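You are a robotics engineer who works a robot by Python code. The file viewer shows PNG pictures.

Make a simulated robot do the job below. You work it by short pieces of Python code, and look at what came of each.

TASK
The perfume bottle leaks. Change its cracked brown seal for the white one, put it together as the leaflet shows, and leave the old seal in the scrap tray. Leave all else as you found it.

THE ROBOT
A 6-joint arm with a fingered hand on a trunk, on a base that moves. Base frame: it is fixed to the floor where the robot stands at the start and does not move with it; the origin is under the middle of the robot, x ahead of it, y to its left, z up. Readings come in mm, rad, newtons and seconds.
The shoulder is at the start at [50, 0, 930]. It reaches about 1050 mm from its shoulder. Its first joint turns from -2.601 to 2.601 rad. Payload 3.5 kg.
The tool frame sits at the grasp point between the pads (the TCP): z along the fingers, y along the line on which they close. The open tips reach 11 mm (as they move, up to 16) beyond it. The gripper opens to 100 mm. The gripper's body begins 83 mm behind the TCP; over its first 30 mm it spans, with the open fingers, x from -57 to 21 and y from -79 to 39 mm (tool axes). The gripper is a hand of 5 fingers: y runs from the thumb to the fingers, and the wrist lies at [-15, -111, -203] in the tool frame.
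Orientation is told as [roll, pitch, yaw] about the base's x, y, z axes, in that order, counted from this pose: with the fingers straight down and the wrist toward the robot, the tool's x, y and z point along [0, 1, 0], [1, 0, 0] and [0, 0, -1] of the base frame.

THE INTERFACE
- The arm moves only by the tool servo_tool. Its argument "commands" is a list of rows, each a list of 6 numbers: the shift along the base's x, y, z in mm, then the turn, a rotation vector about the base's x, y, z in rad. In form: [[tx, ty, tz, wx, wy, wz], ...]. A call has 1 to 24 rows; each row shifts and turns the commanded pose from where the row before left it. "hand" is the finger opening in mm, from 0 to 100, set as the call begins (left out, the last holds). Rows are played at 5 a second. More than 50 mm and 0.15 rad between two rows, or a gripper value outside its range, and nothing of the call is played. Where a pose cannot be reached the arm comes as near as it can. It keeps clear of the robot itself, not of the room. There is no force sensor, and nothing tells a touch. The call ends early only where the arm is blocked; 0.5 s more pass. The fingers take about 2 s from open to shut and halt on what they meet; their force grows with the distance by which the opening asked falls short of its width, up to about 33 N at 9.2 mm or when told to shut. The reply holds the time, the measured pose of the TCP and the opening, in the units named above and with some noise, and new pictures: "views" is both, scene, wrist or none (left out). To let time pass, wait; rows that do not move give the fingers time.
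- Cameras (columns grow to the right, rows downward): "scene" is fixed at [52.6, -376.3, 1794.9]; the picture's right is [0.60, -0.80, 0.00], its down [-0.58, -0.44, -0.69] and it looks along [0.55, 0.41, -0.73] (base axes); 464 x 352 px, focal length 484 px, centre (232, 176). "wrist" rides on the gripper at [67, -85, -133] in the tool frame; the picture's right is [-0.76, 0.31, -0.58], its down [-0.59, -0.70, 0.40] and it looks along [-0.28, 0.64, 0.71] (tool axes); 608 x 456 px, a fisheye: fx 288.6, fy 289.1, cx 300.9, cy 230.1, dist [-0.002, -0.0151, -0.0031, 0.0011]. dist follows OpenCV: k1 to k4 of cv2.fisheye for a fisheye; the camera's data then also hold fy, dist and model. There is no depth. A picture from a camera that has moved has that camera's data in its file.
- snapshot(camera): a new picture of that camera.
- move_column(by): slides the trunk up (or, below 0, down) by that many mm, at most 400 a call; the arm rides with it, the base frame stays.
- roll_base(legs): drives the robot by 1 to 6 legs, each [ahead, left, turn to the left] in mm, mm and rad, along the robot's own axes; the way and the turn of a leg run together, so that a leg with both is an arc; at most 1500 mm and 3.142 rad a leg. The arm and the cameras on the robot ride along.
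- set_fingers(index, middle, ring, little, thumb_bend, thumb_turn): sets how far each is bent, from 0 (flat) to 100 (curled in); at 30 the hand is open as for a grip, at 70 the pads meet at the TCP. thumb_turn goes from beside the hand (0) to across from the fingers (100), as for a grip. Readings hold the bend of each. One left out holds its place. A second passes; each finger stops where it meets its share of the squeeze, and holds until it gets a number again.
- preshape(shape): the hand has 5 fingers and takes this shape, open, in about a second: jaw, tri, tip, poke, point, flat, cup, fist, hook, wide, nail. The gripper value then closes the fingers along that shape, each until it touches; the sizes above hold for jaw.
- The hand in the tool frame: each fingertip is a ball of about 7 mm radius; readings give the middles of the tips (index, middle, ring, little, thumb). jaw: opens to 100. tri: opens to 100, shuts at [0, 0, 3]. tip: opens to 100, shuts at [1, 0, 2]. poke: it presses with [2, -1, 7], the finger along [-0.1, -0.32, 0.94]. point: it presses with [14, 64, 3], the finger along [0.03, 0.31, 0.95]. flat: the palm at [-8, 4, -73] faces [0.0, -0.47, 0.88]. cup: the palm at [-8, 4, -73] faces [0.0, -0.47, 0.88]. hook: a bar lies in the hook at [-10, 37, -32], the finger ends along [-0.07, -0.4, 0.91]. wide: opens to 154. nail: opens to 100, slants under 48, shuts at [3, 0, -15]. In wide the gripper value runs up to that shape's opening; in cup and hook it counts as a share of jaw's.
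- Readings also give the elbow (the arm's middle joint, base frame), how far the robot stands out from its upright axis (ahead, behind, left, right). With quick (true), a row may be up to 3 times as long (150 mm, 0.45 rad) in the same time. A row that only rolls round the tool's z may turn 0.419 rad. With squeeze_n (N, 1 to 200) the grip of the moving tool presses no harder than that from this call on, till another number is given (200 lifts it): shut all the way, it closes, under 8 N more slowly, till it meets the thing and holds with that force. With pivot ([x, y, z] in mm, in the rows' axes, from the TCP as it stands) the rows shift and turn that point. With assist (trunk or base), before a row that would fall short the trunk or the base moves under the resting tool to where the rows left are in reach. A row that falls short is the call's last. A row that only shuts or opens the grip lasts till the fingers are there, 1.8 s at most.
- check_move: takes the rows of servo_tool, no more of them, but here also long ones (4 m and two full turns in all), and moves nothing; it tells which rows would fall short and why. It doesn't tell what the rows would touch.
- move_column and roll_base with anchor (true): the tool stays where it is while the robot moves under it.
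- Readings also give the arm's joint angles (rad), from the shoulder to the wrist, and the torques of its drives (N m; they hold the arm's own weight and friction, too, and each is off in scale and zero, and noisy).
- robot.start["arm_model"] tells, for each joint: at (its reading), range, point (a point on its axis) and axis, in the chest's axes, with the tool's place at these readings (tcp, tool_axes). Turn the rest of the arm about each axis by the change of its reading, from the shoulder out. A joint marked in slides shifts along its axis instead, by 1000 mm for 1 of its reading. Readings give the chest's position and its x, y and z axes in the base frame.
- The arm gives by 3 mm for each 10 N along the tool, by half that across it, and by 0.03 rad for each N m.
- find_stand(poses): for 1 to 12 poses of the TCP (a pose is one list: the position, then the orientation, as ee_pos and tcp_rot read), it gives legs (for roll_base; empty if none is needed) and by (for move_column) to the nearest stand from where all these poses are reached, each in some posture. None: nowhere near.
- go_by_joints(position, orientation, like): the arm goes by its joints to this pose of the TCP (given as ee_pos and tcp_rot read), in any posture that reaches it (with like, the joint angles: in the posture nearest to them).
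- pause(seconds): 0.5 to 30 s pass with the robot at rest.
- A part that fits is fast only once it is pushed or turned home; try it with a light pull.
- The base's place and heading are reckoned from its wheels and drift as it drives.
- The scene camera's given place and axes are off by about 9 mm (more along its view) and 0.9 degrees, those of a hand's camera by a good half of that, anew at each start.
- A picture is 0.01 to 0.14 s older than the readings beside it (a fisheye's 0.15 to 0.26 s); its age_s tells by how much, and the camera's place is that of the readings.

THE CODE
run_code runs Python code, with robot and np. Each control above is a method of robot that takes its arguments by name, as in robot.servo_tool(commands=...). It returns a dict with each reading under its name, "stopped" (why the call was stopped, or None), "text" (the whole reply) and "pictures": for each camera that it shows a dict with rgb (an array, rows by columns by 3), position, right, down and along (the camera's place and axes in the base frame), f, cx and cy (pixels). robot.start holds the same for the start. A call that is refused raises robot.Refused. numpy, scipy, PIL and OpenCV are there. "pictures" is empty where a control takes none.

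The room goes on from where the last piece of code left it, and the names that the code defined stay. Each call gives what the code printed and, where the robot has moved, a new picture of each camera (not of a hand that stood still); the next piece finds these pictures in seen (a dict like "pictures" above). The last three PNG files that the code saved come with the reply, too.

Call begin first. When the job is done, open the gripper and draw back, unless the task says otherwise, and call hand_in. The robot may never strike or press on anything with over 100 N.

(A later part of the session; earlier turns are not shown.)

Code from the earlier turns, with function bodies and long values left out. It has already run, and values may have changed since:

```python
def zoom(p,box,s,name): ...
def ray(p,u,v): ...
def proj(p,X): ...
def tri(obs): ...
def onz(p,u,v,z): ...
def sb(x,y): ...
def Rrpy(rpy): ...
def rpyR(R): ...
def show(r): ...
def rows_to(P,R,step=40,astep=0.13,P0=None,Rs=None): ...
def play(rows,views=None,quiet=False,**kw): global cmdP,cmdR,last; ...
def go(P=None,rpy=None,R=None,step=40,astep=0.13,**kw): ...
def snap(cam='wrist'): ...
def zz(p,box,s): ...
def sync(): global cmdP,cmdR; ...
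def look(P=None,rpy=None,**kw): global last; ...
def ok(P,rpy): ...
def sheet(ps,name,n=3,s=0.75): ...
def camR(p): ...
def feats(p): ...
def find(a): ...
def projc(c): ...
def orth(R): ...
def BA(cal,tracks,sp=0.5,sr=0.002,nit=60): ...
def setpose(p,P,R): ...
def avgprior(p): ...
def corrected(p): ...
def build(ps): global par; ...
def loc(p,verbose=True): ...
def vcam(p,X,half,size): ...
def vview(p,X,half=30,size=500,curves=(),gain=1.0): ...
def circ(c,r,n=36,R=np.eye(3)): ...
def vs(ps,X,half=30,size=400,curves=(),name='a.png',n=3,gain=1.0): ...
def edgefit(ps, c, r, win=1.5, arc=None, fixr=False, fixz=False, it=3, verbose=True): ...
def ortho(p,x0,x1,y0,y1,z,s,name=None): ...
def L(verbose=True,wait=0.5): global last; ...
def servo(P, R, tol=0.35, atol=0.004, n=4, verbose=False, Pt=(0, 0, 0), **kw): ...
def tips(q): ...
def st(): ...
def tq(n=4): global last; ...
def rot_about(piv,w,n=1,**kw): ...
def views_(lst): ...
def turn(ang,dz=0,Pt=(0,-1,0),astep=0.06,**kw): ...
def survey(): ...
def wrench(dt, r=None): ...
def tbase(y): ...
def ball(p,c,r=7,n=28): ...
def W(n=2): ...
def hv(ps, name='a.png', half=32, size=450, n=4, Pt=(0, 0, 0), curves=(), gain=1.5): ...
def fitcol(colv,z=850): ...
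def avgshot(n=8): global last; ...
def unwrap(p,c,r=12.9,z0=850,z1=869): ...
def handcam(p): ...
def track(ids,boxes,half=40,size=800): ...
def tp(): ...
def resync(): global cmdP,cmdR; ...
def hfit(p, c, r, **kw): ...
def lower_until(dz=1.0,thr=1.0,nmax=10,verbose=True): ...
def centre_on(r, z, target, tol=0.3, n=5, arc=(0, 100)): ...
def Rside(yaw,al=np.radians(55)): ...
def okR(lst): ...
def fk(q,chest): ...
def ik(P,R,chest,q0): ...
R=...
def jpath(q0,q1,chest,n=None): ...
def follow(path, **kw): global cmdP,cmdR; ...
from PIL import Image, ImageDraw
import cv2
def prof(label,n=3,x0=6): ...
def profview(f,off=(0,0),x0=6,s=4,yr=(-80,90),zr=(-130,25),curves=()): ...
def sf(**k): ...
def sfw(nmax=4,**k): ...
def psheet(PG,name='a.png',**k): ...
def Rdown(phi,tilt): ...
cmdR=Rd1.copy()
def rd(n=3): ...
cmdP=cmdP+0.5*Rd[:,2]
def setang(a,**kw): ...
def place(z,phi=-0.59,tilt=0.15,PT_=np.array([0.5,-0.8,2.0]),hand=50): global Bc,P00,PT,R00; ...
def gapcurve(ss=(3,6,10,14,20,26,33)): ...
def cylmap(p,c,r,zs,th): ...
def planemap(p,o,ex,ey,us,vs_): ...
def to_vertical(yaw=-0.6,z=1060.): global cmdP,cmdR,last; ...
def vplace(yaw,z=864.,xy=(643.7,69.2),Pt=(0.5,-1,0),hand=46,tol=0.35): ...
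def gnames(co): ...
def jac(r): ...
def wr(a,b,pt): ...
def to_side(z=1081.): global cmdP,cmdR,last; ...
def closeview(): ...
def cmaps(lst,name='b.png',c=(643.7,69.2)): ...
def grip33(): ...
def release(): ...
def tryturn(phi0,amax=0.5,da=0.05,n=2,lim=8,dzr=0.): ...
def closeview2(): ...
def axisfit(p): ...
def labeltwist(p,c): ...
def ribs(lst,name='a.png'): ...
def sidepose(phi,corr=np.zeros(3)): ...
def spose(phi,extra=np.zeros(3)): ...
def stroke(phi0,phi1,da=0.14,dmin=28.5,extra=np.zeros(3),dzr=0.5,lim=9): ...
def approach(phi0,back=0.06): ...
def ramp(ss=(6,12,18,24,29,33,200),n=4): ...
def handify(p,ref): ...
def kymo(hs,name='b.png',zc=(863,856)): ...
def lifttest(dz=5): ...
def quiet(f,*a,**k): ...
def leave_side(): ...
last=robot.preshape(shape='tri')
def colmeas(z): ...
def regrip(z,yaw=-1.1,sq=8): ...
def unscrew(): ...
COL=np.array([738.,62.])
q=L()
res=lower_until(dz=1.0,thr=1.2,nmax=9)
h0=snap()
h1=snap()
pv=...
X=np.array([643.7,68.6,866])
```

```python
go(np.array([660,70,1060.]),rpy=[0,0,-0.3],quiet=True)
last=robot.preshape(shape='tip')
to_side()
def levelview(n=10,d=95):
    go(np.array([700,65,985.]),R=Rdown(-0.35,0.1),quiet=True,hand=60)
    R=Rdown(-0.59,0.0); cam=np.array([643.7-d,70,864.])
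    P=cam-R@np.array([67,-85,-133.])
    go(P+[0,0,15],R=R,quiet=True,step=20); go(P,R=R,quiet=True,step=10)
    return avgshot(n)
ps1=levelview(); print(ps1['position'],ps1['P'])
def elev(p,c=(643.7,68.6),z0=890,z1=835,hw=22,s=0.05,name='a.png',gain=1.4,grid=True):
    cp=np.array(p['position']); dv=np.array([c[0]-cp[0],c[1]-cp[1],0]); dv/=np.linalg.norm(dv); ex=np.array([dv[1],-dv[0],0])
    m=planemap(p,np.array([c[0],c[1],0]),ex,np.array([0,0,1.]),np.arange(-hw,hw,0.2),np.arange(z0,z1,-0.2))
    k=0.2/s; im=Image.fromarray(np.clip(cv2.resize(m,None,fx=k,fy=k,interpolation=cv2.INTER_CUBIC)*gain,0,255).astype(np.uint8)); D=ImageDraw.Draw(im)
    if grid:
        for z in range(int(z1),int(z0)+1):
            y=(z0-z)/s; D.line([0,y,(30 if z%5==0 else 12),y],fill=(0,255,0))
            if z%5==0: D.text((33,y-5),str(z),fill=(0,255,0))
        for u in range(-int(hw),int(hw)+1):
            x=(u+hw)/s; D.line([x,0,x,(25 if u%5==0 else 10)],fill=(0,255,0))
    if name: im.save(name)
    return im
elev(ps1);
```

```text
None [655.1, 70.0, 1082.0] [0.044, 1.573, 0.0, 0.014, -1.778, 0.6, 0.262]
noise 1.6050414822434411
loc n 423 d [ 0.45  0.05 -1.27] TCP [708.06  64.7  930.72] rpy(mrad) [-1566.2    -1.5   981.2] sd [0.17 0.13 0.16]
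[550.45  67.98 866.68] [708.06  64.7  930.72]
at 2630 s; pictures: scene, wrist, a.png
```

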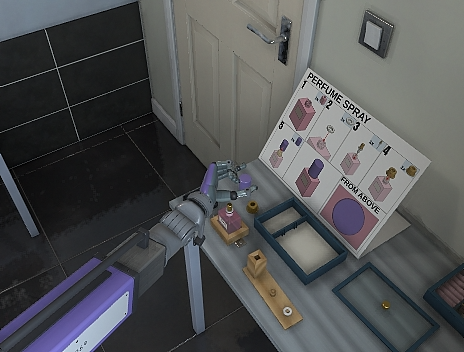

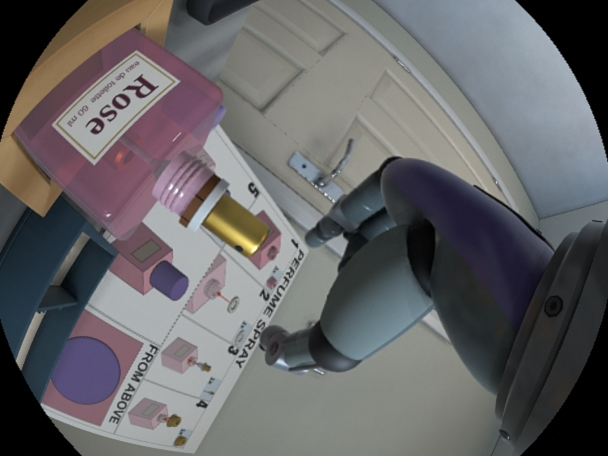

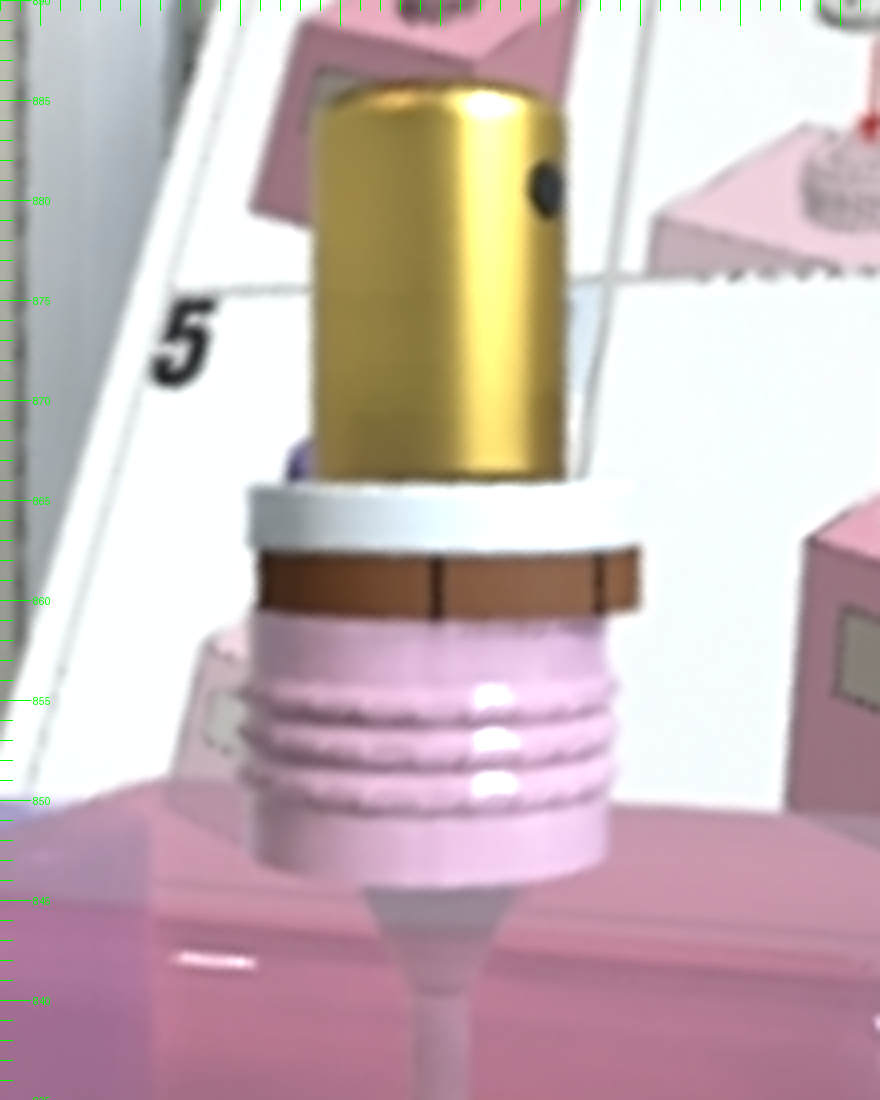

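```python
go(cmdP+[0,0,35],R=cmdR,quiet=True,step=20)
go(np.array([690,65,1010.]),R=Rdown(-0.3,0.15),quiet=True)
go(np.array([655,69,1081.]),R=Rdown(-0.1,0.15),quiet=True)
to_vertical(0.3)
last=robot.preshape(shape='tri')
cf1=edgefit(pv,np.array([643.7,68.6,865.5]),9.7,win=1.2,arc=(40,110),fixr=False)
cf2=edgefit(pv,np.array([643.7,68.6,883.5]),6.3,win=1.2,arc=(80,180),fixr=True)
go(np.array([643.7,68.6,935.]),rpy=[0,0,0.7],quiet=True,hand=34); resync()
PXY=(cf1[:2]+cf2[:2])/2; print(PXY)
print(last['fingertips'])
q=vplace(0.7,z=879.5,xy=PXY,Pt=(0.5,-2.0,0),hand=34)
q=L()
hv([q],half=32,size=800,n=1,Pt=(0,0,6),curves=[circ([0.5,-2,879.5-865.8],9.7)])
```

```text
[-0.04  1.8   0.    0.13  0.17 -1.18 -0.28] 9.942360654676386e-13
None [643.9, 70.8, 1058.8] [0.002, 0.0, 0.302] [-0.037, 1.801, 0.0, 0.126, 0.173, -1.178, -0.279] [-98.0, 2.0, 1125.1]
circle [642.53  68.15 863.63   9.54] n 120 mad 0.156
circle [642.6   68.22 883.79   6.3 ] n 165 mad 0.209
[642.57  68.18]
[[9.1, 23.9, 3.7], [-8.4, 23.9, 4.3], [-24.6, -17.3, -40.7], [-33.0, -16.5, -49.2], [0.2, -26.3, 3.1]]
servo it 4 err [-0.03 -0.14  0.15] ang mrad [-6.66 -0.56  2.14] TCP [644.45  69.23 879.35]
loc n 153 d [-0.23  0.51 -0.65] TCP [644.58  69.25 879.28] rpy(mrad) [  5.4  -4.1 697.8] sd [0.11 0.24 0.37]
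at 2646 s; pictures: scene, wrist, a.png
```

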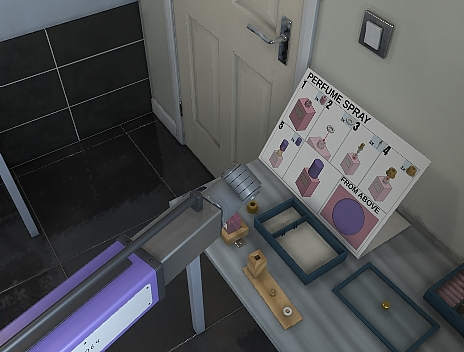

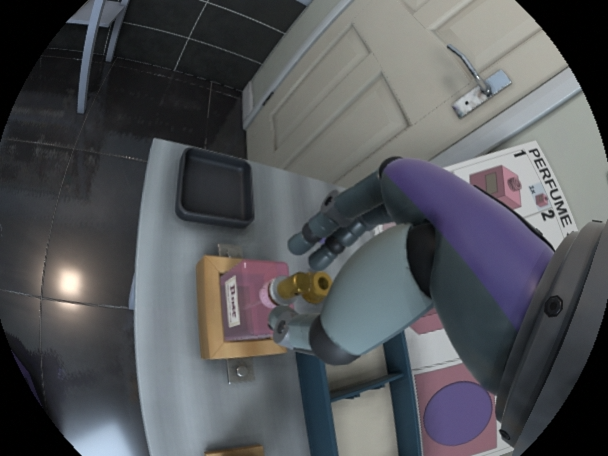

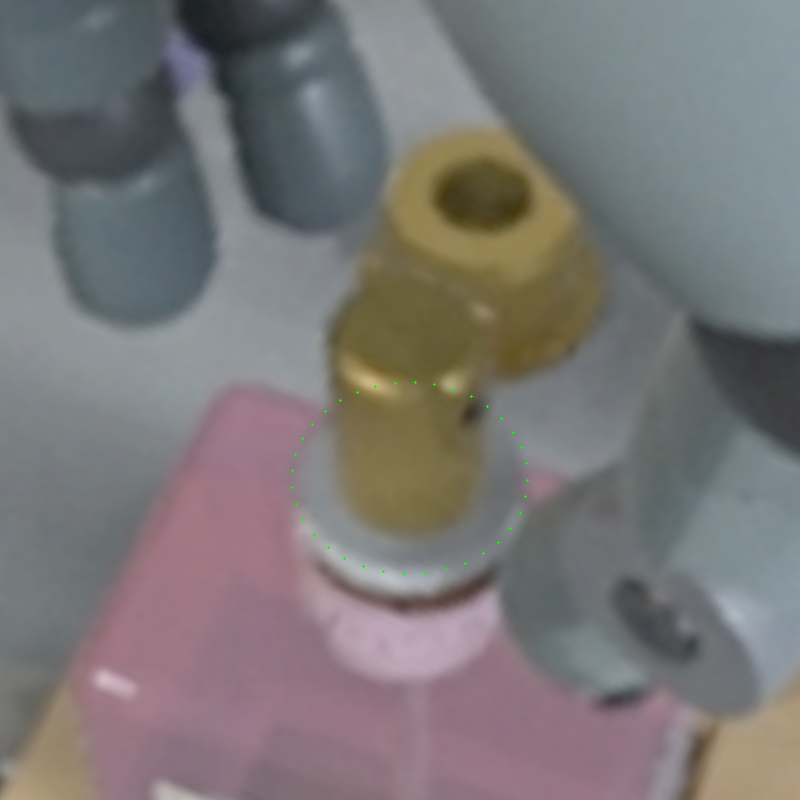

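```python
go(cmdP-2.3*cmdR[:,1],R=cmdR,quiet=True)
hs=[]
play([[0]*6]*5,quiet=True,hand=18); hs.append(snap()); print(last['fingertips'])
play([[0]*6]*10,quiet=True,hand=0,squeeze_n=5); hs.append(snap()); print(last['fingertips'],W(2).round(2))
go(cmdP+[0,0,4],R=cmdR,quiet=True,step=1.5); hs.append(snap()); print(last['fingertips'],W(2).round(2))
hv(hs,half=28,size=530,n=3,Pt=(0,0,10))
```

```text
[[9.7, 16.6, 4.4], [-9.3, 15.4, 4.3], [-24.1, -16.4, -40.7], [-33.0, -16.5, -49.2], [-0.1, -16.4, 2.7]]
[[8.6, 10.3, 4.0], [-9.4, 8.7, 3.7], [-23.1, -18.0, -49.6], [-31.6, -16.4, -57.8], [0.1, -10.2, 2.8]] [ 0.89  0.58 -0.36 -0.02  0.05  0.03]
[[8.6, 10.3, 4.0], [-9.4, 8.7, 3.7], [-23.1, -18.0, -49.6], [-31.6, -16.4, -57.8], [0.1, -10.2, 2.8]] [ 0.54  0.33 -0.24  0.01  0.02  0.03]
at 2654 s; pictures: scene, wrist, a.png
```

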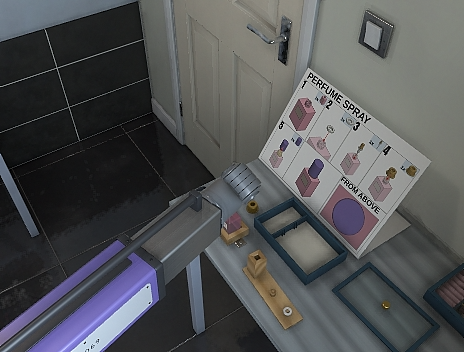

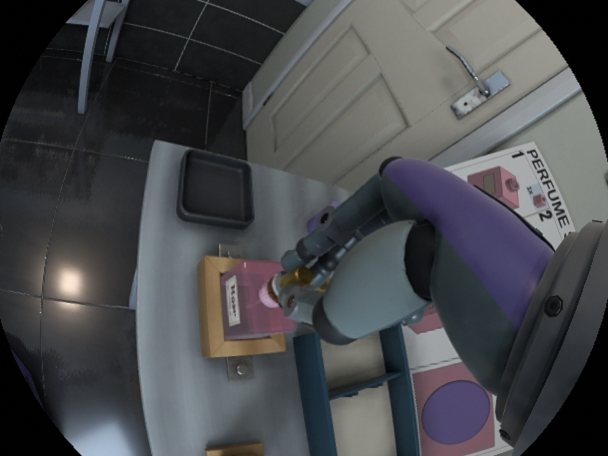

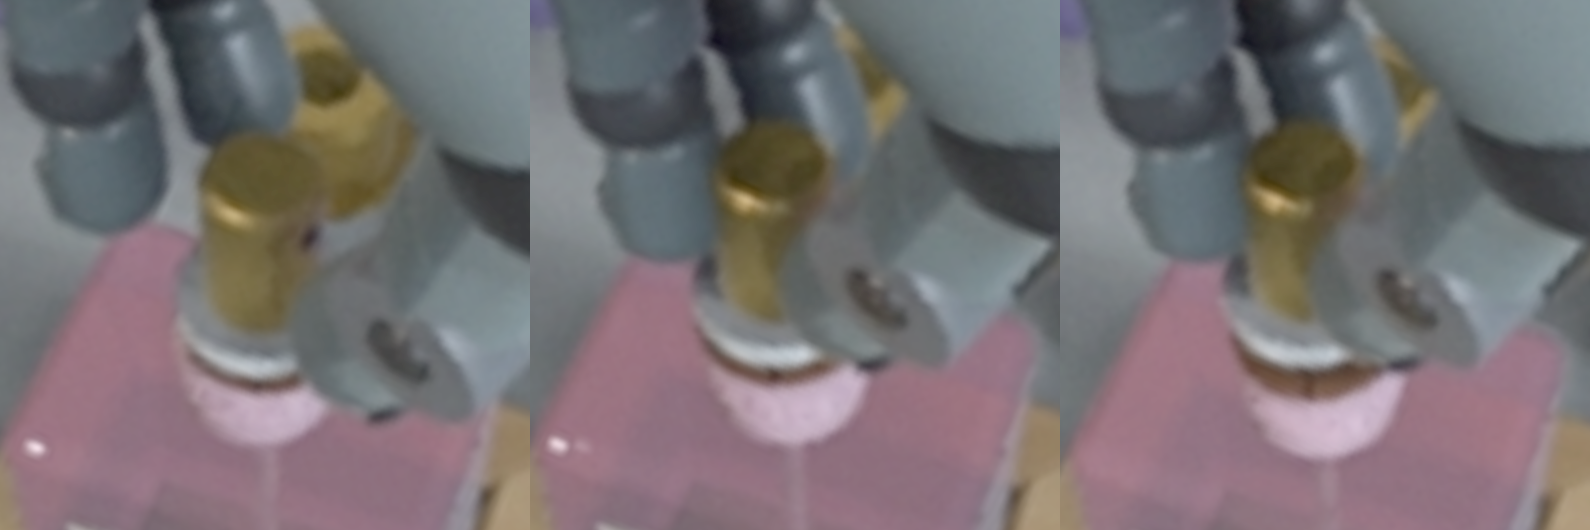

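```python
go(cmdP-1.0*cmdR[:,1],R=cmdR,quiet=True)
hs=[]
for dz in [5,6,8,10,10,10]:
    go(cmdP+[0,0,dz],R=cmdR,quiet=True,step=3); q=L(verbose=False); hs.append(q); print(q['P'].round(1))
vs(hs,np.array([642.6,68.4,866]),half=24,size=520,n=3,gain=1.4)
```

```text
[641.7  67.9 888.1]
[641.7  67.7 894.5]
[641.6  67.6 902.7]
[641.8  67.6 912.3]
[642.   67.7 922.5]
[642.8  67.  932.8]
at 2663 s; pictures: scene, wrist, a.png
```

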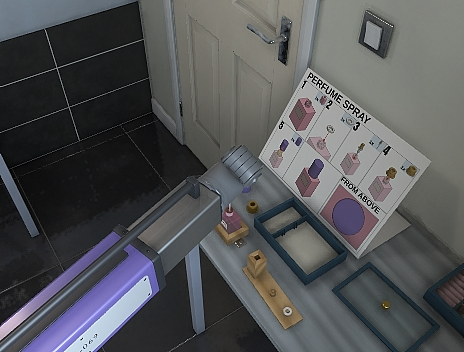

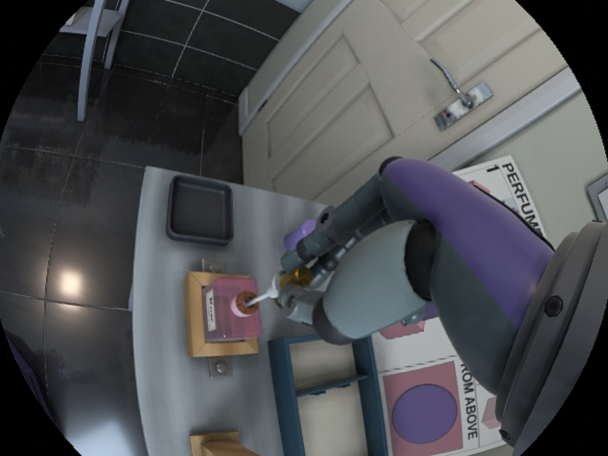

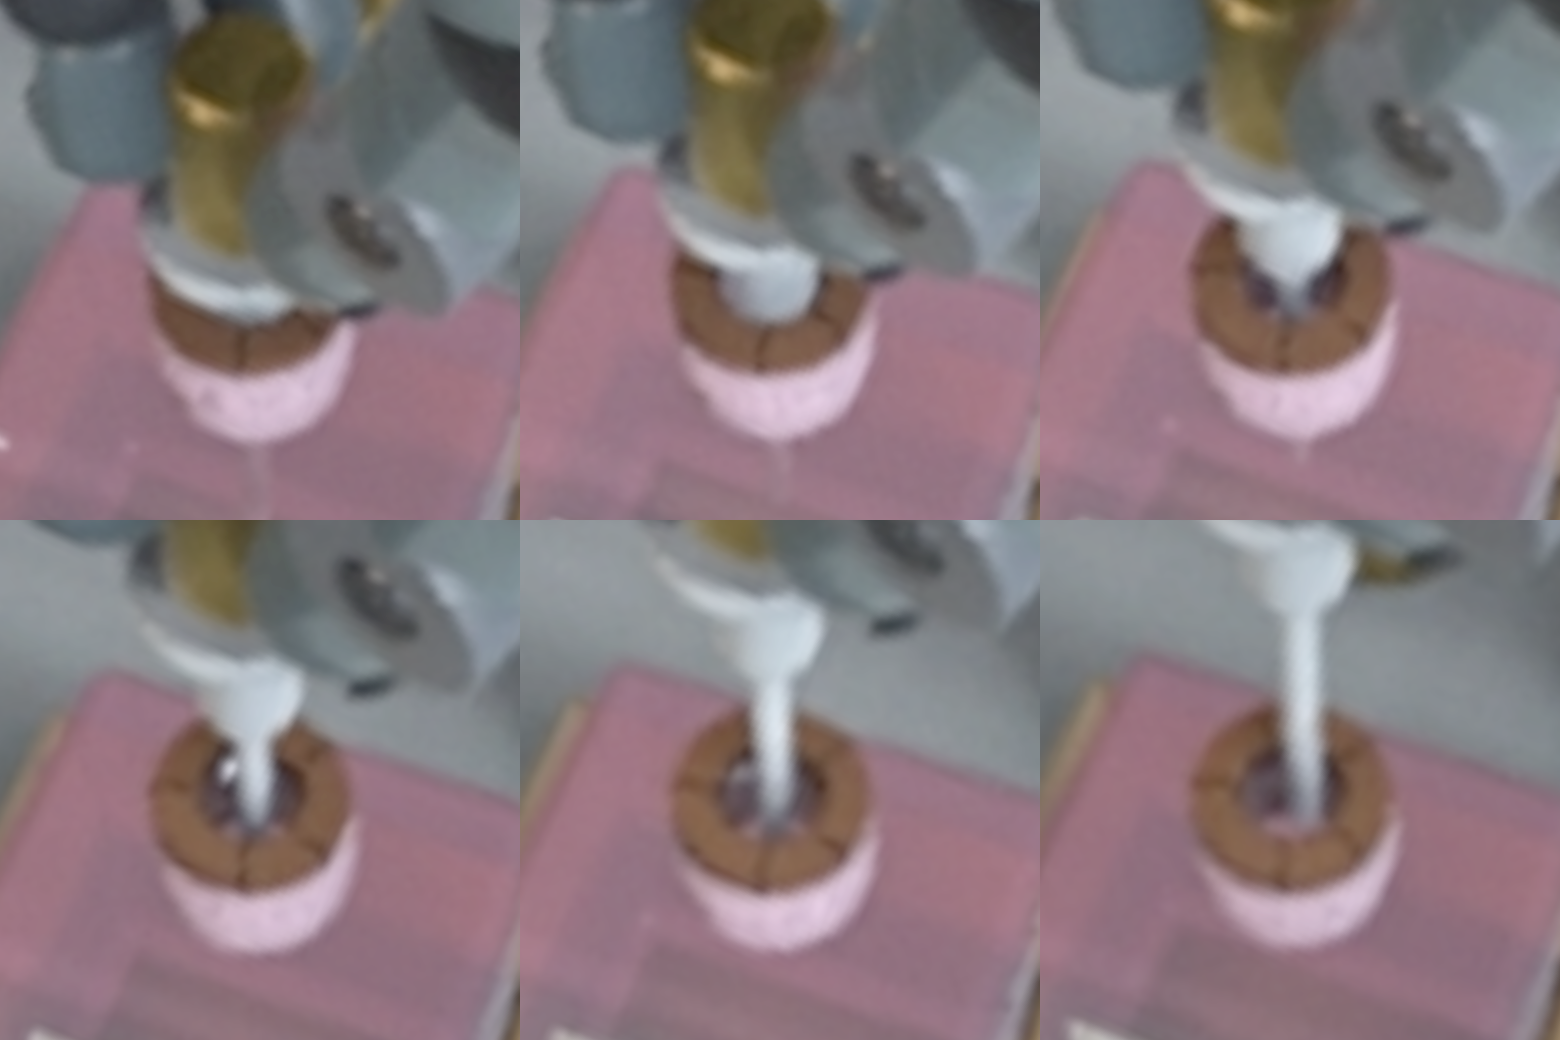

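```python
hs=[]
for dz in [6,6,6,6,8,12]:
    go(cmdP+[0,0.1,dz],R=cmdR,quiet=True,step=3); q=L(verbose=False); hs.append(q); print(q['P'].round(1))
vs(hs,np.array([642.6,68.4,874]),half=28,size=520,n=3,gain=1.4)
```

```text
[642.3  68.1 938.6]
[642.1  68.2 944.6]
[641.7  67.5 950.4]
[642.   67.9 956.7]
[642.1  68.  964.3]
[641.9  67.8 975.8]
at 2672 s; pictures: scene, wrist, a.png
```

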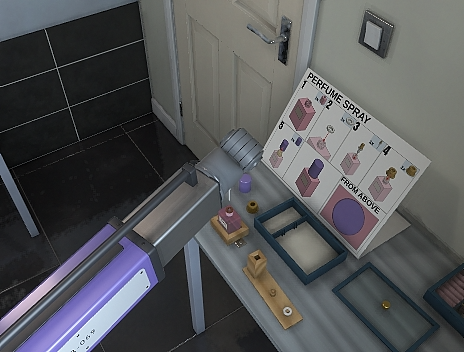

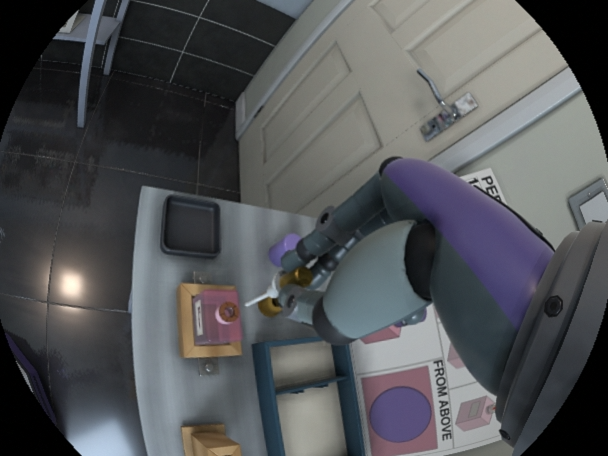

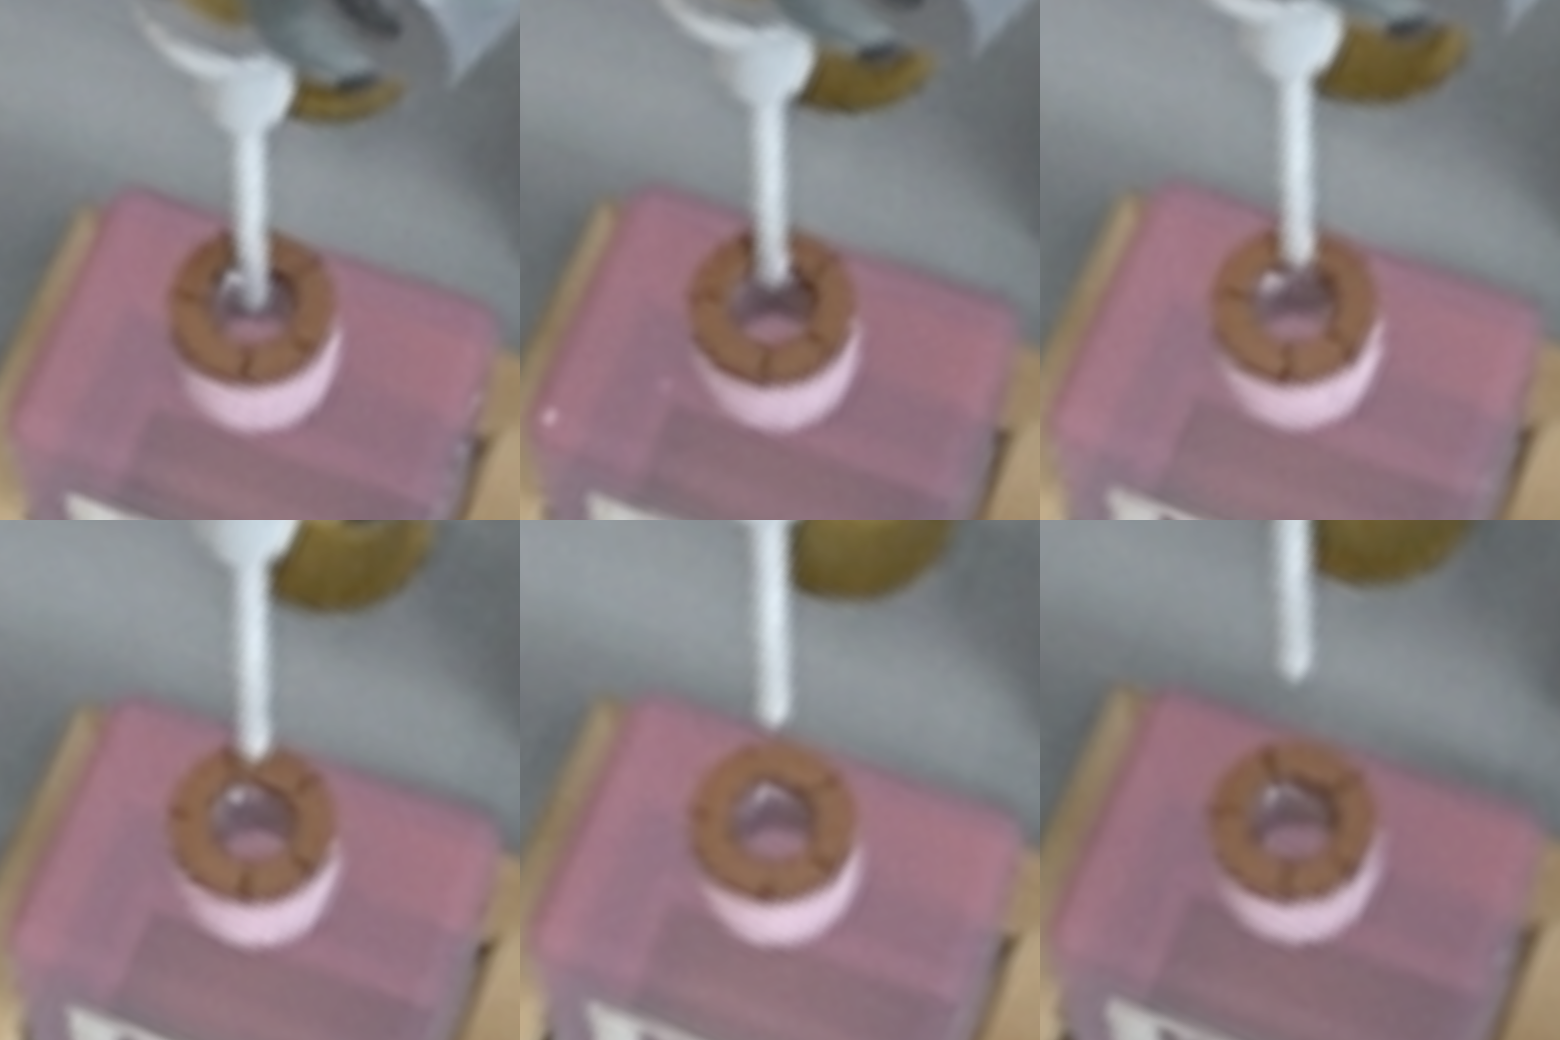

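```python
def tubeend(q,zt=78.,guess=(0,0)):
    X=q['P']+q['R']@np.array([guess[0],guess[1],zt]); return X
q=hs[-1]
pick=vs([q],np.array([642.6,68.4,897]),half=12,size=600,n=1,gain=1.4,name='b.png')
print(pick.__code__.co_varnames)
STD=np.array([580.8,-62.0])
go(np.array([610,0,985.]),rpy=[0,0,0.3],quiet=True,step=20)
go(np.array([*STD,952.]),rpy=[0,0,0.0],quiet=True,step=20)
q2=L()
pick2=vs([q2],np.array([*STD,858]),half=28,size=800,n=1,gain=1.4,name='a.png',curves=[circ([*STD,849],5.5)])
```

```text
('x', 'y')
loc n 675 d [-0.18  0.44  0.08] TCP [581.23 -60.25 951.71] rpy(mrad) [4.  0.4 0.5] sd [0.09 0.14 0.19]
at 2676 s; pictures: scene, wrist, b.png, a.png
```

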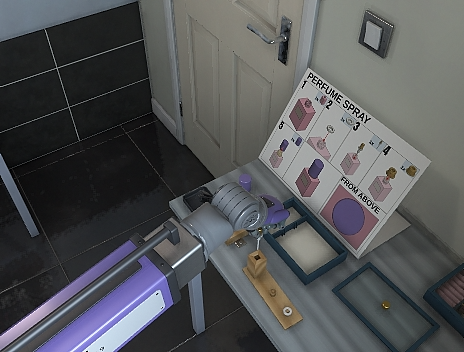

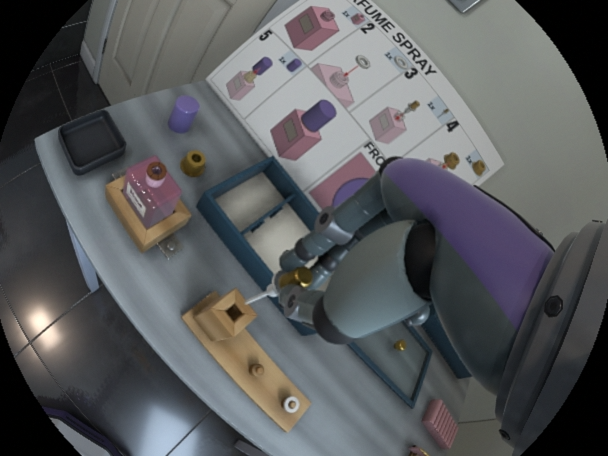

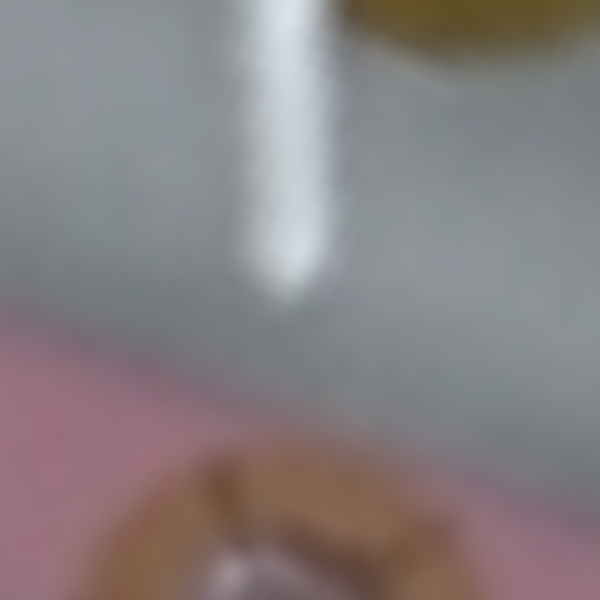

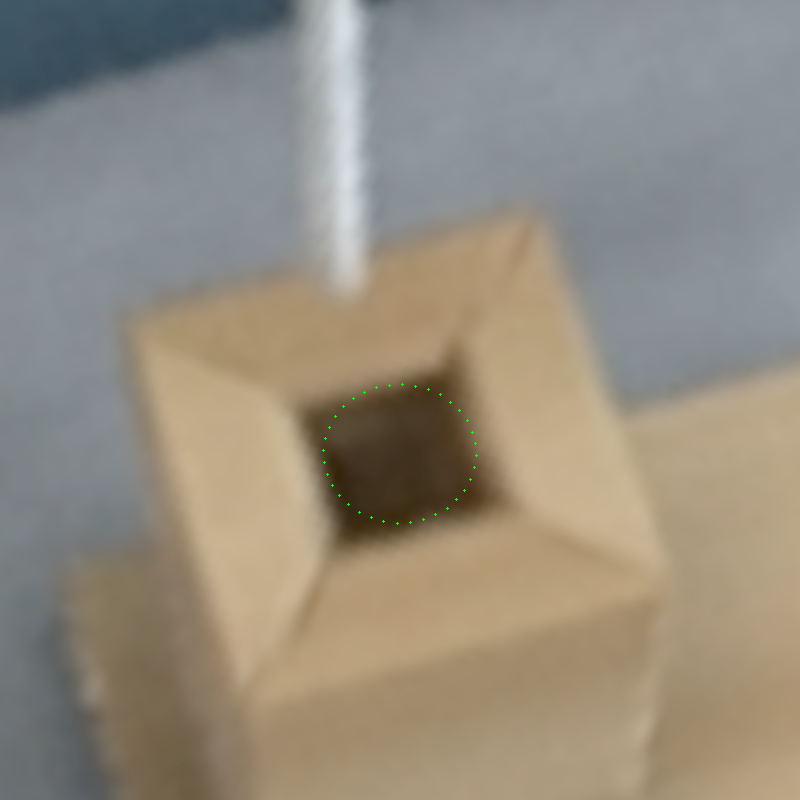

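```python
o1=pick(289,265); o2=pick2(345,280); print(type(o1),len(o1))
def intool(o,zt):
    q,u,v=o; d=q['R'].T@np.array(ray(q,u,v)); c=q['R'].T@(np.array(q['position'])-q['P'])
    return c+d*(zt-c[2])/d[2]
for zt in (75,77,79): print(intool(o1,zt).round(1),intool(o2,zt).round(1))
TE=(intool(o1,77)+intool(o2,77))/2
R=Rrpy([0,0,0.]); 
servo(np.array([*STD,857.]),R,tol=0.5,Pt=TE)
hs=[L(verbose=False)]
for dz in (-5,-5,-5):
    go(cmdP+[0,0,dz],R=cmdR,quiet=True,step=2.5); hs.append(L(verbose=False))
vs(hs,np.array([*STD,855]),half=20,size=400,n=4,gain=1.4,name='a.png')
```

```text
<class 'tuple'> 3
Traceback (most recent call last):
  File "code170", line 5, in <module>
    for zt in (75,77,79): print(intool(o1,zt).round(1),intool(o2,zt).round(1))
                                ~~~~~~^^^^^^^
  File "code170", line 3, in intool
    q,u,v=o; d=q['R'].T@np.array(ray(q,u,v)); c=q['R'].T@(np.array(q['position'])-q['P'])
               ~^^^^^
KeyError: 'R'
at 2676 s; pictures: none, as the robot has not moved
```

```python
print(o1[0].keys(), ray(*o1))
def intool(o,zt,q):
    d=q['R'].T@np.array(ray(*o)); c=q['R'].T@(np.array(o[0]['position'])-q['P'])
    return c+d*(zt-c[2])/d[2]
q1_=hs[-1]
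for zt in (75,77,79): print(intool(o1,zt,q1_).round(1),intool(o2,zt,q2).round(1))
TE=(intool(o1,77,q1_)+intool(o2,77,q2))/2
assert np.linalg.norm(TE[:2])<6
R=Rrpy([0,0,0.]); 
servo(np.array([*STD,857.]),R,tol=0.5,Pt=TE)
hs=[L(verbose=False)]
for dz in (-5,-5,-5):
    go(cmdP+[0,0,dz],R=cmdR,quiet=True,step=2.5); hs.append(L(verbose=False))
vs(hs,np.array([*STD,855]),half=20,size=400,n=4,gain=1.4,name='a.png')
```

```text
dict_keys(['position', 'right', 'down', 'along', 'f', 'cx', 'cy', 'rgb']) (array([ 535.35,   61.49, 1108.33]), array([ 0.46,  0.03, -0.89]))
Traceback (most recent call last):
  File "code171", line 6, in <module>
    for zt in (75,77,79): print(intool(o1,zt,q1_).round(1),intool(o2,zt,q2).round(1))
                                ~~~~~~^^^^^^^^^^^
  File "code171", line 3, in intool
    d=q['R'].T@np.array(ray(*o)); c=q['R'].T@(np.array(o[0]['position'])-q['P'])
      ~~~~~~~~^~~~~~~~~~~~~~~~~~
ValueError: matmul: Input operand 1 has a mismatch in its core dimension 0, with gufunc signature (n?,k),(k,m?)->(n?,m?) (size 2 is different from 3)
at 2676 s; pictures: none, as the robot has not moved
```

```python
def intool(o,zt,q):
    c,d=ray(*o); d=q['R'].T@d; c=q['R'].T@(c-q['P'])
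    return c+d*(zt-c[2])/d[2]
for zt in (75,77,79): print(intool(o1,zt,q1_).round(1),intool(o2,zt,q2).round(1))
TE=(intool(o1,77,q1_)+intool(o2,77,q2))/2
assert np.linalg.norm(TE[:2])<6
R=Rrpy([0,0,0.]); 
servo(np.array([*STD,857.]),R,tol=0.5,Pt=TE)
hs=[L(verbose=False)]
for dz in (-5,-5,-5):
    go(cmdP+[0,0,dz],R=cmdR,quiet=True,step=2.5); hs.append(L(verbose=False))
vs(hs,np.array([*STD,855]),half=20,size=400,n=4,gain=1.4,name='a.png')
```

```text
[ 0.   0.5 75. ] [ 0.9  1.6 75. ]
[-0.6  1.3 77. ] [ 0.3  2.4 77. ]
[-1.2  2.2 79. ] [-0.3  3.3 79. ]
servo it 2 err [0.08 0.14 0.37] ang mrad [-2.71 -1.58 -0.75] TCP [578.96 -62.2  933.63]
at 2683 s; pictures: scene, wrist, a.png
```

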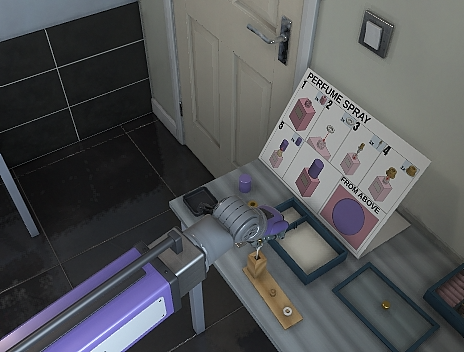

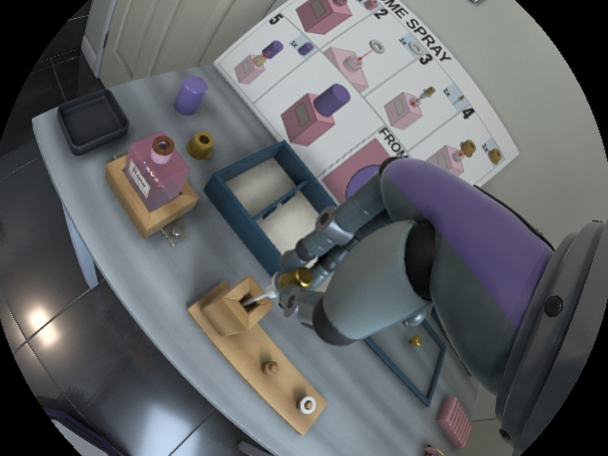

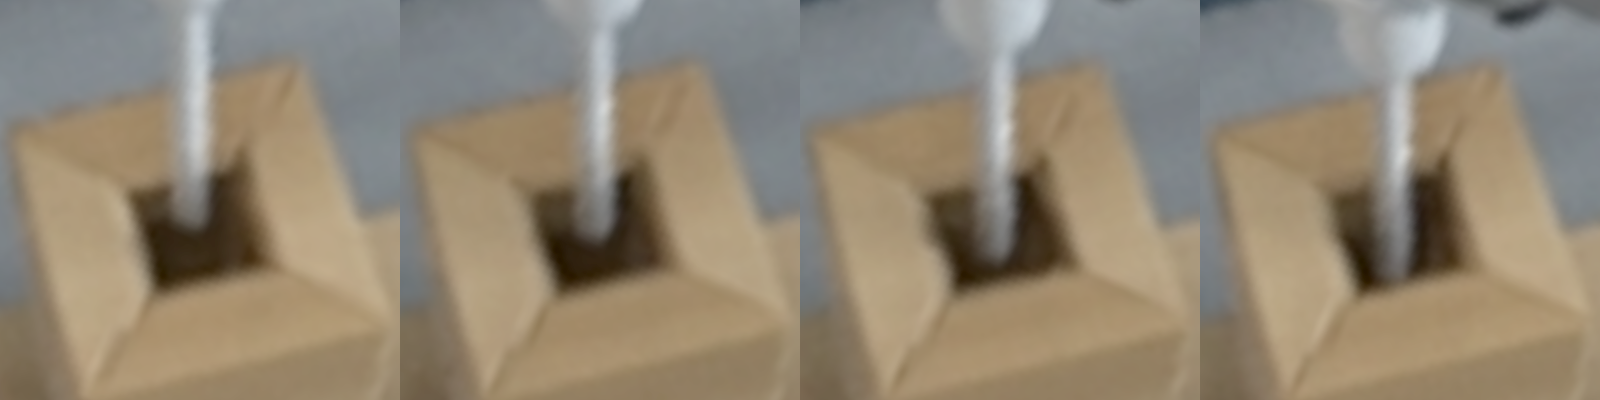

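```python
q=L(verbose=False); print(q['P'].round(1))
go(cmdP+[0,0,890-q['P'][2]],R=cmdR,quiet=True,step=6)
q=L(verbose=False); hs=[q]; e=np.array([*STD,0])-(q['P']+q['R']@np.array([0,2.2,25.])); print(e[:2].round(2))
go(cmdP+[e[0],e[1],0],R=cmdR,quiet=True)
go(cmdP+[0,0,-10],R=cmdR,quiet=True,step=3); hs.append(L(verbose=False))
go(cmdP+[0,0,-10],R=cmdR,quiet=True,step=3); hs.append(L(verbose=False)); print(hs[-1]['P'].round(1))
print(lower_until(dz=1.0,thr=0.9,nmax=7)); hs.append(L(verbose=False)); print(hs[-1]['P'].round(1))
vs(hs,np.array([*STD,855]),half=20,size=400,n=4,gain=1.4,name='a.png')
```

```text
[579.9 -62.8 918.2]
[-0.24  1.12]
[579.1 -61.9 870.8]
0 869.7 [ 0.21  0.02 -0.26]
1 868.6 [ 0.22 -0.01 -0.4 ]
2 868.4 [ 0.08 -0.02  0.24]
3 866.3 [ 0.09 -0.12 -0.14]
4 866.0 [ 0.48 -0.28 -1.99]
True
[579.4 -61.8 866.3]
at 2702 s; pictures: scene, wrist, a.png
```

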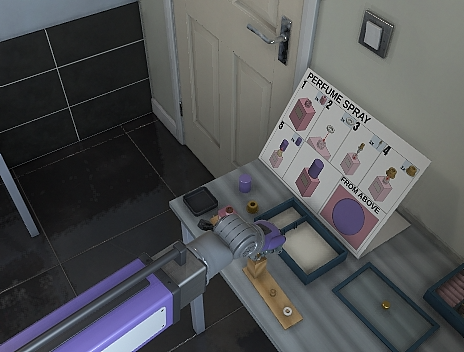

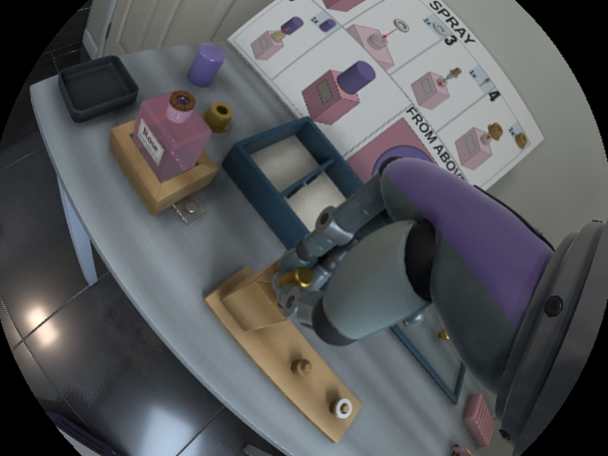

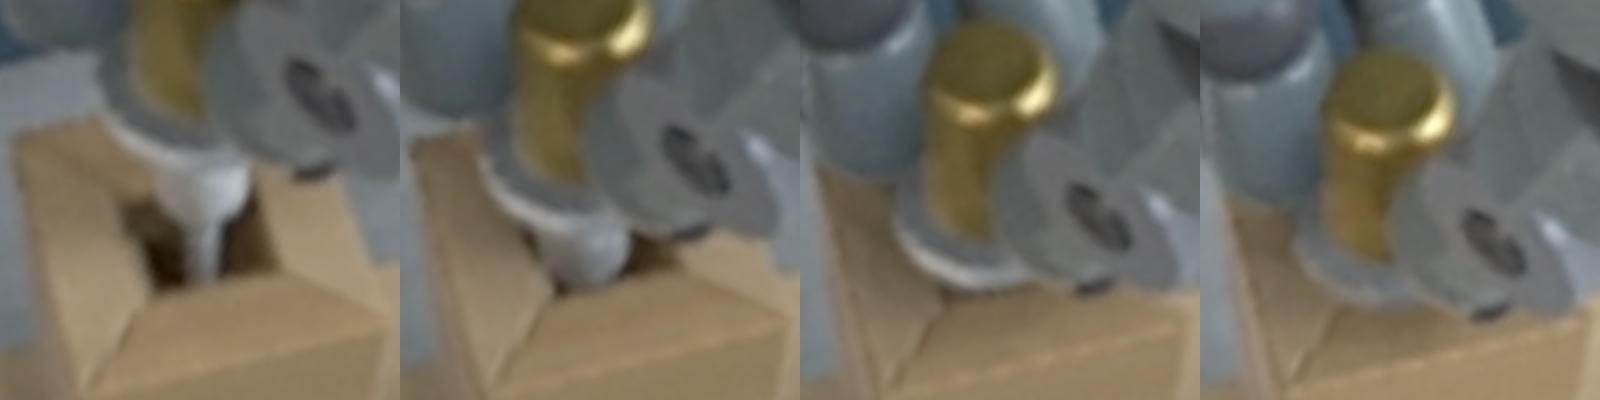

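```python
pumpP=hs[-1]['P'].copy()
play([[0]*6]*6,quiet=True,hand=30)
go(cmdP+[0,0,25],R=cmdR,quiet=True,step=8); hp=L(verbose=False)
go(cmdP+[0,0,30],R=cmdR,quiet=True,step=15)
resync()
play([[0]*6]*2,quiet=True,hand=60)
sv=views_([((630,10,900),(0,0,0.0)),((600,45,895),(0,0,-0.5)),((660,55,895),(0,0,-0.2)),((680,25,895),(0,0,0.6))])
SE=edgefit(sv,np.array([642.6,68.2,862.7]),9.5,win=1.2,arc=(90,180),fixr=False)
vs(sv+[hp],np.array([642.6,68.2,860]),half=18,size=500,name='a.png',n=4,gain=1.4,curves=[circ(SE[:3],SE[3])])
vs([hp],np.array([*STD,858]),half=25,size=500,name='b.png',n=1,gain=1.4)
```

```text
loc n 561 d [0.54 0.38 0.02] TCP [630.     9.29 899.13] rpy(mrad) [-6.2  0.9 -0.1] sd [0.08 0.11 0.16]
loc n 505 d [-0.09  0.87  0.46] TCP [600.06  44.83 896.37] rpy(mrad) [  -1.2   -0.7 -503. ] sd [0.14 0.16 0.25]
loc n 470 d [-0.07  1.   -0.02] TCP [659.08  55.1  895.32] rpy(mrad) [  -1.2   -0.5 -203.3] sd [0.11 0.13 0.19]
loc n 288 d [ 0.36  0.19 -0.21] TCP [680.78  24.4  894.75] rpy(mrad) [ -6.2  -0.4 599.3] sd [0.11 0.17 0.21]
circle [643.01  69.27 862.58   9.4 ] n 124 mad 0.14
at 2718 s; pictures: scene, wrist, a.png, b.png
```

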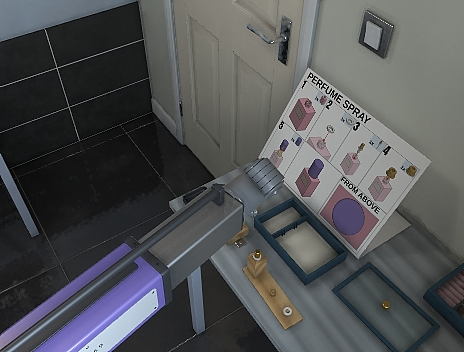

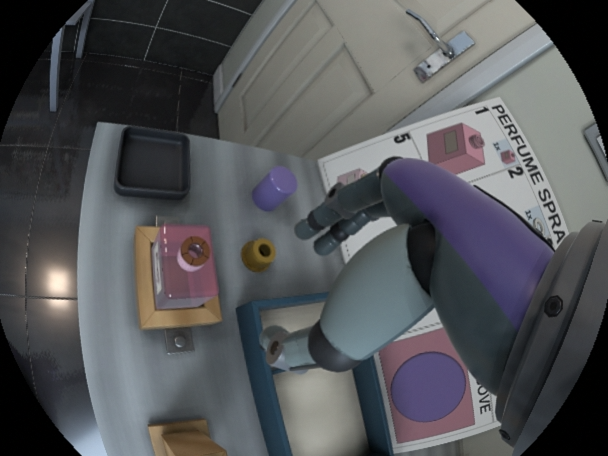

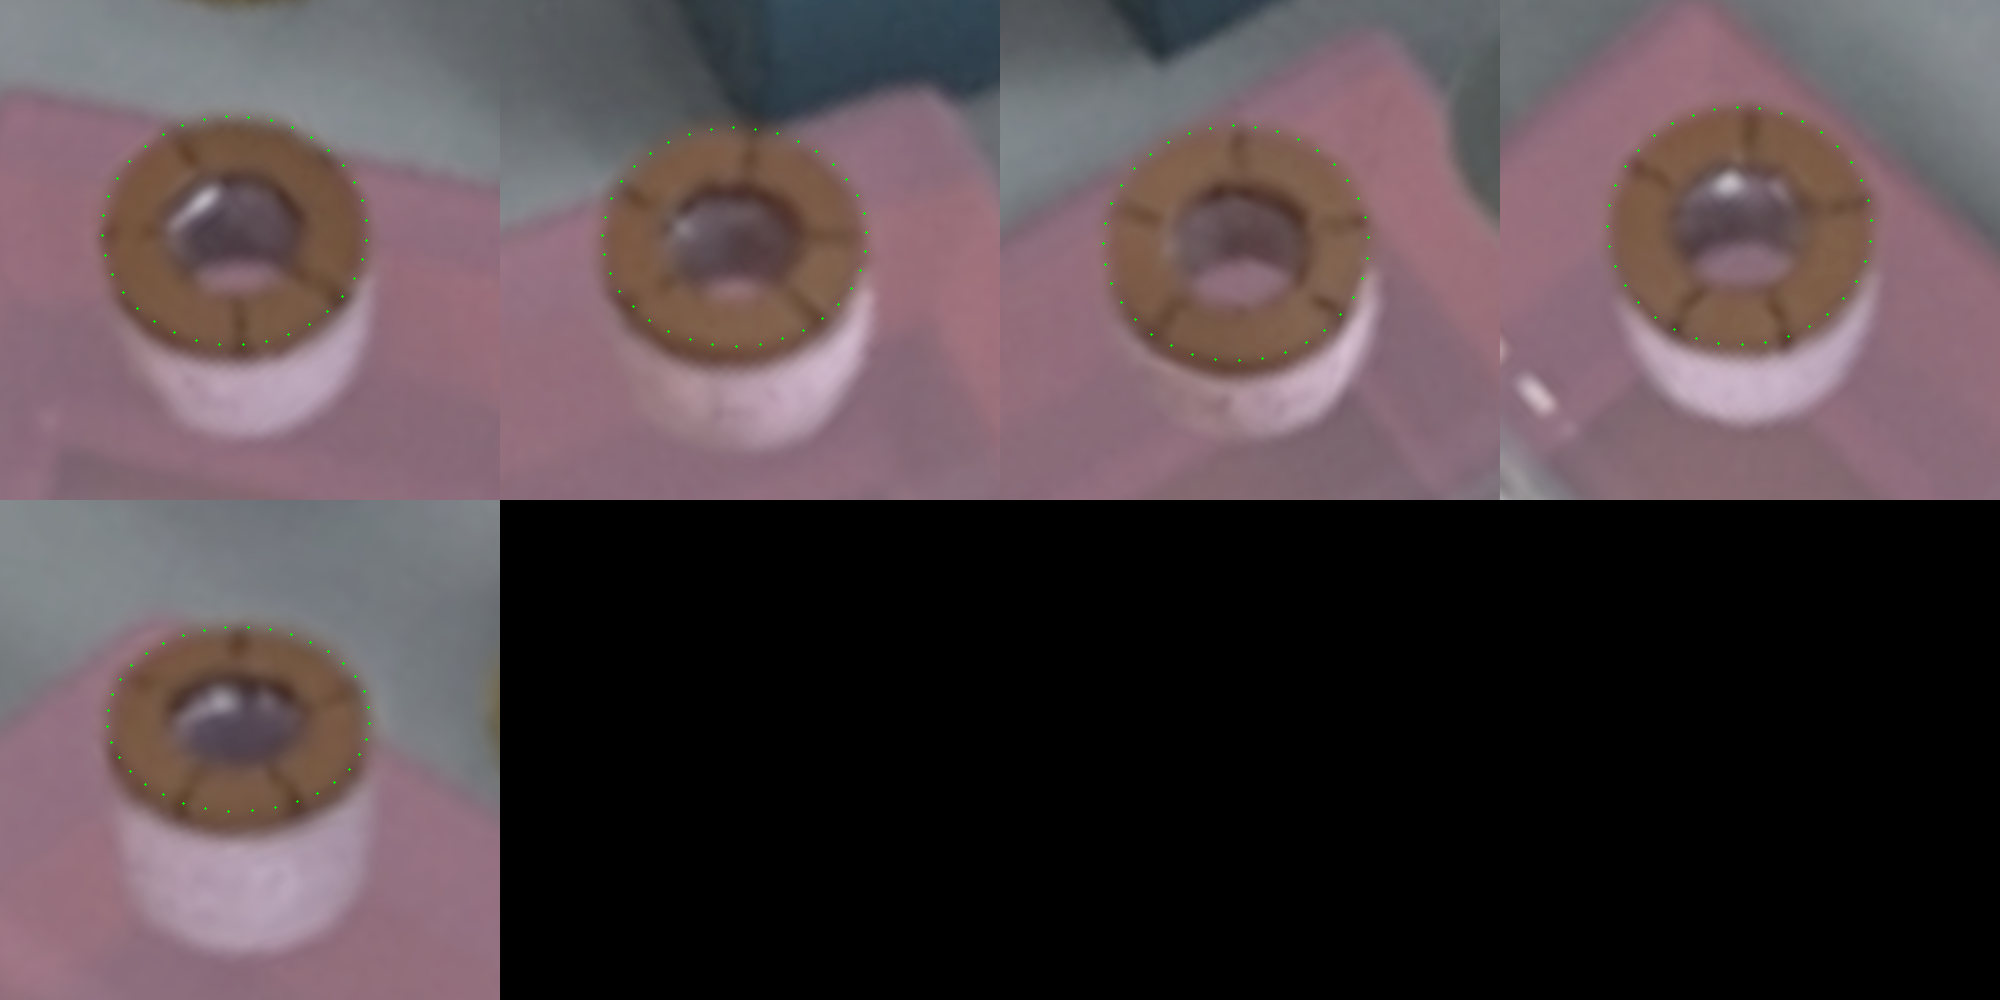

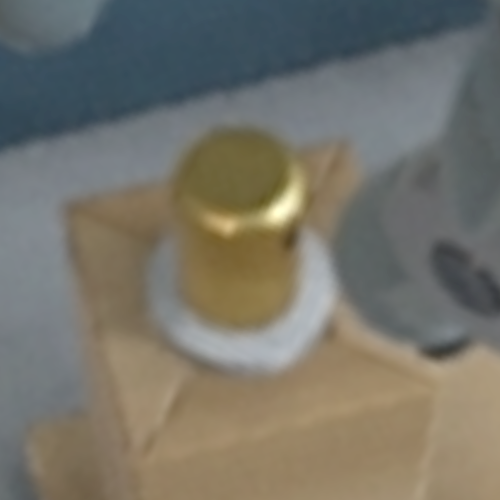

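```python
go(np.array([643,69.3,895.]),rpy=[0,0,-0.2],quiet=True,hand=34)
resync()
q=vplace(-0.2,z=864.8,xy=SE[:2],Pt=(0.2,1.2,0),hand=34,tol=0.3)
hs=[L()]
play([[0]*6]*5,quiet=True,hand=20,squeeze_n=3); hs.append(L()); print(last['fingertips'])
hv(hs,half=26,size=700,n=2,Pt=(0,0,4),curves=[circ([0.2,1.2,2.2],9.4)])
```

```text
servo it 4 err [ 1.05 -0.18 -0.19] ang mrad [-2.89  4.69 -0.86] TCP [640.74  69.48 864.99]
loc n 468 d [ 0.04  0.21 -0.34] TCP [640.53  69.46 865.13] rpy(mrad) [   3.6   -3.6 -198.9] sd [0.13 0.17 0.29]
loc n 458 d [ 0.52  0.66 -1.07] TCP [641.08  69.74 864.55] rpy(mrad) [   3.4   -5.3 -200.3] sd [0.15 0.18 0.3 ]
[[9.1, 16.5, 3.5], [-9.2, 16.9, 4.7], [-23.0, -16.9, -40.9], [-32.7, -14.8, -49.3], [0.5, -18.5, 2.4]]
at 2729 s; pictures: scene, wrist, a.png
```

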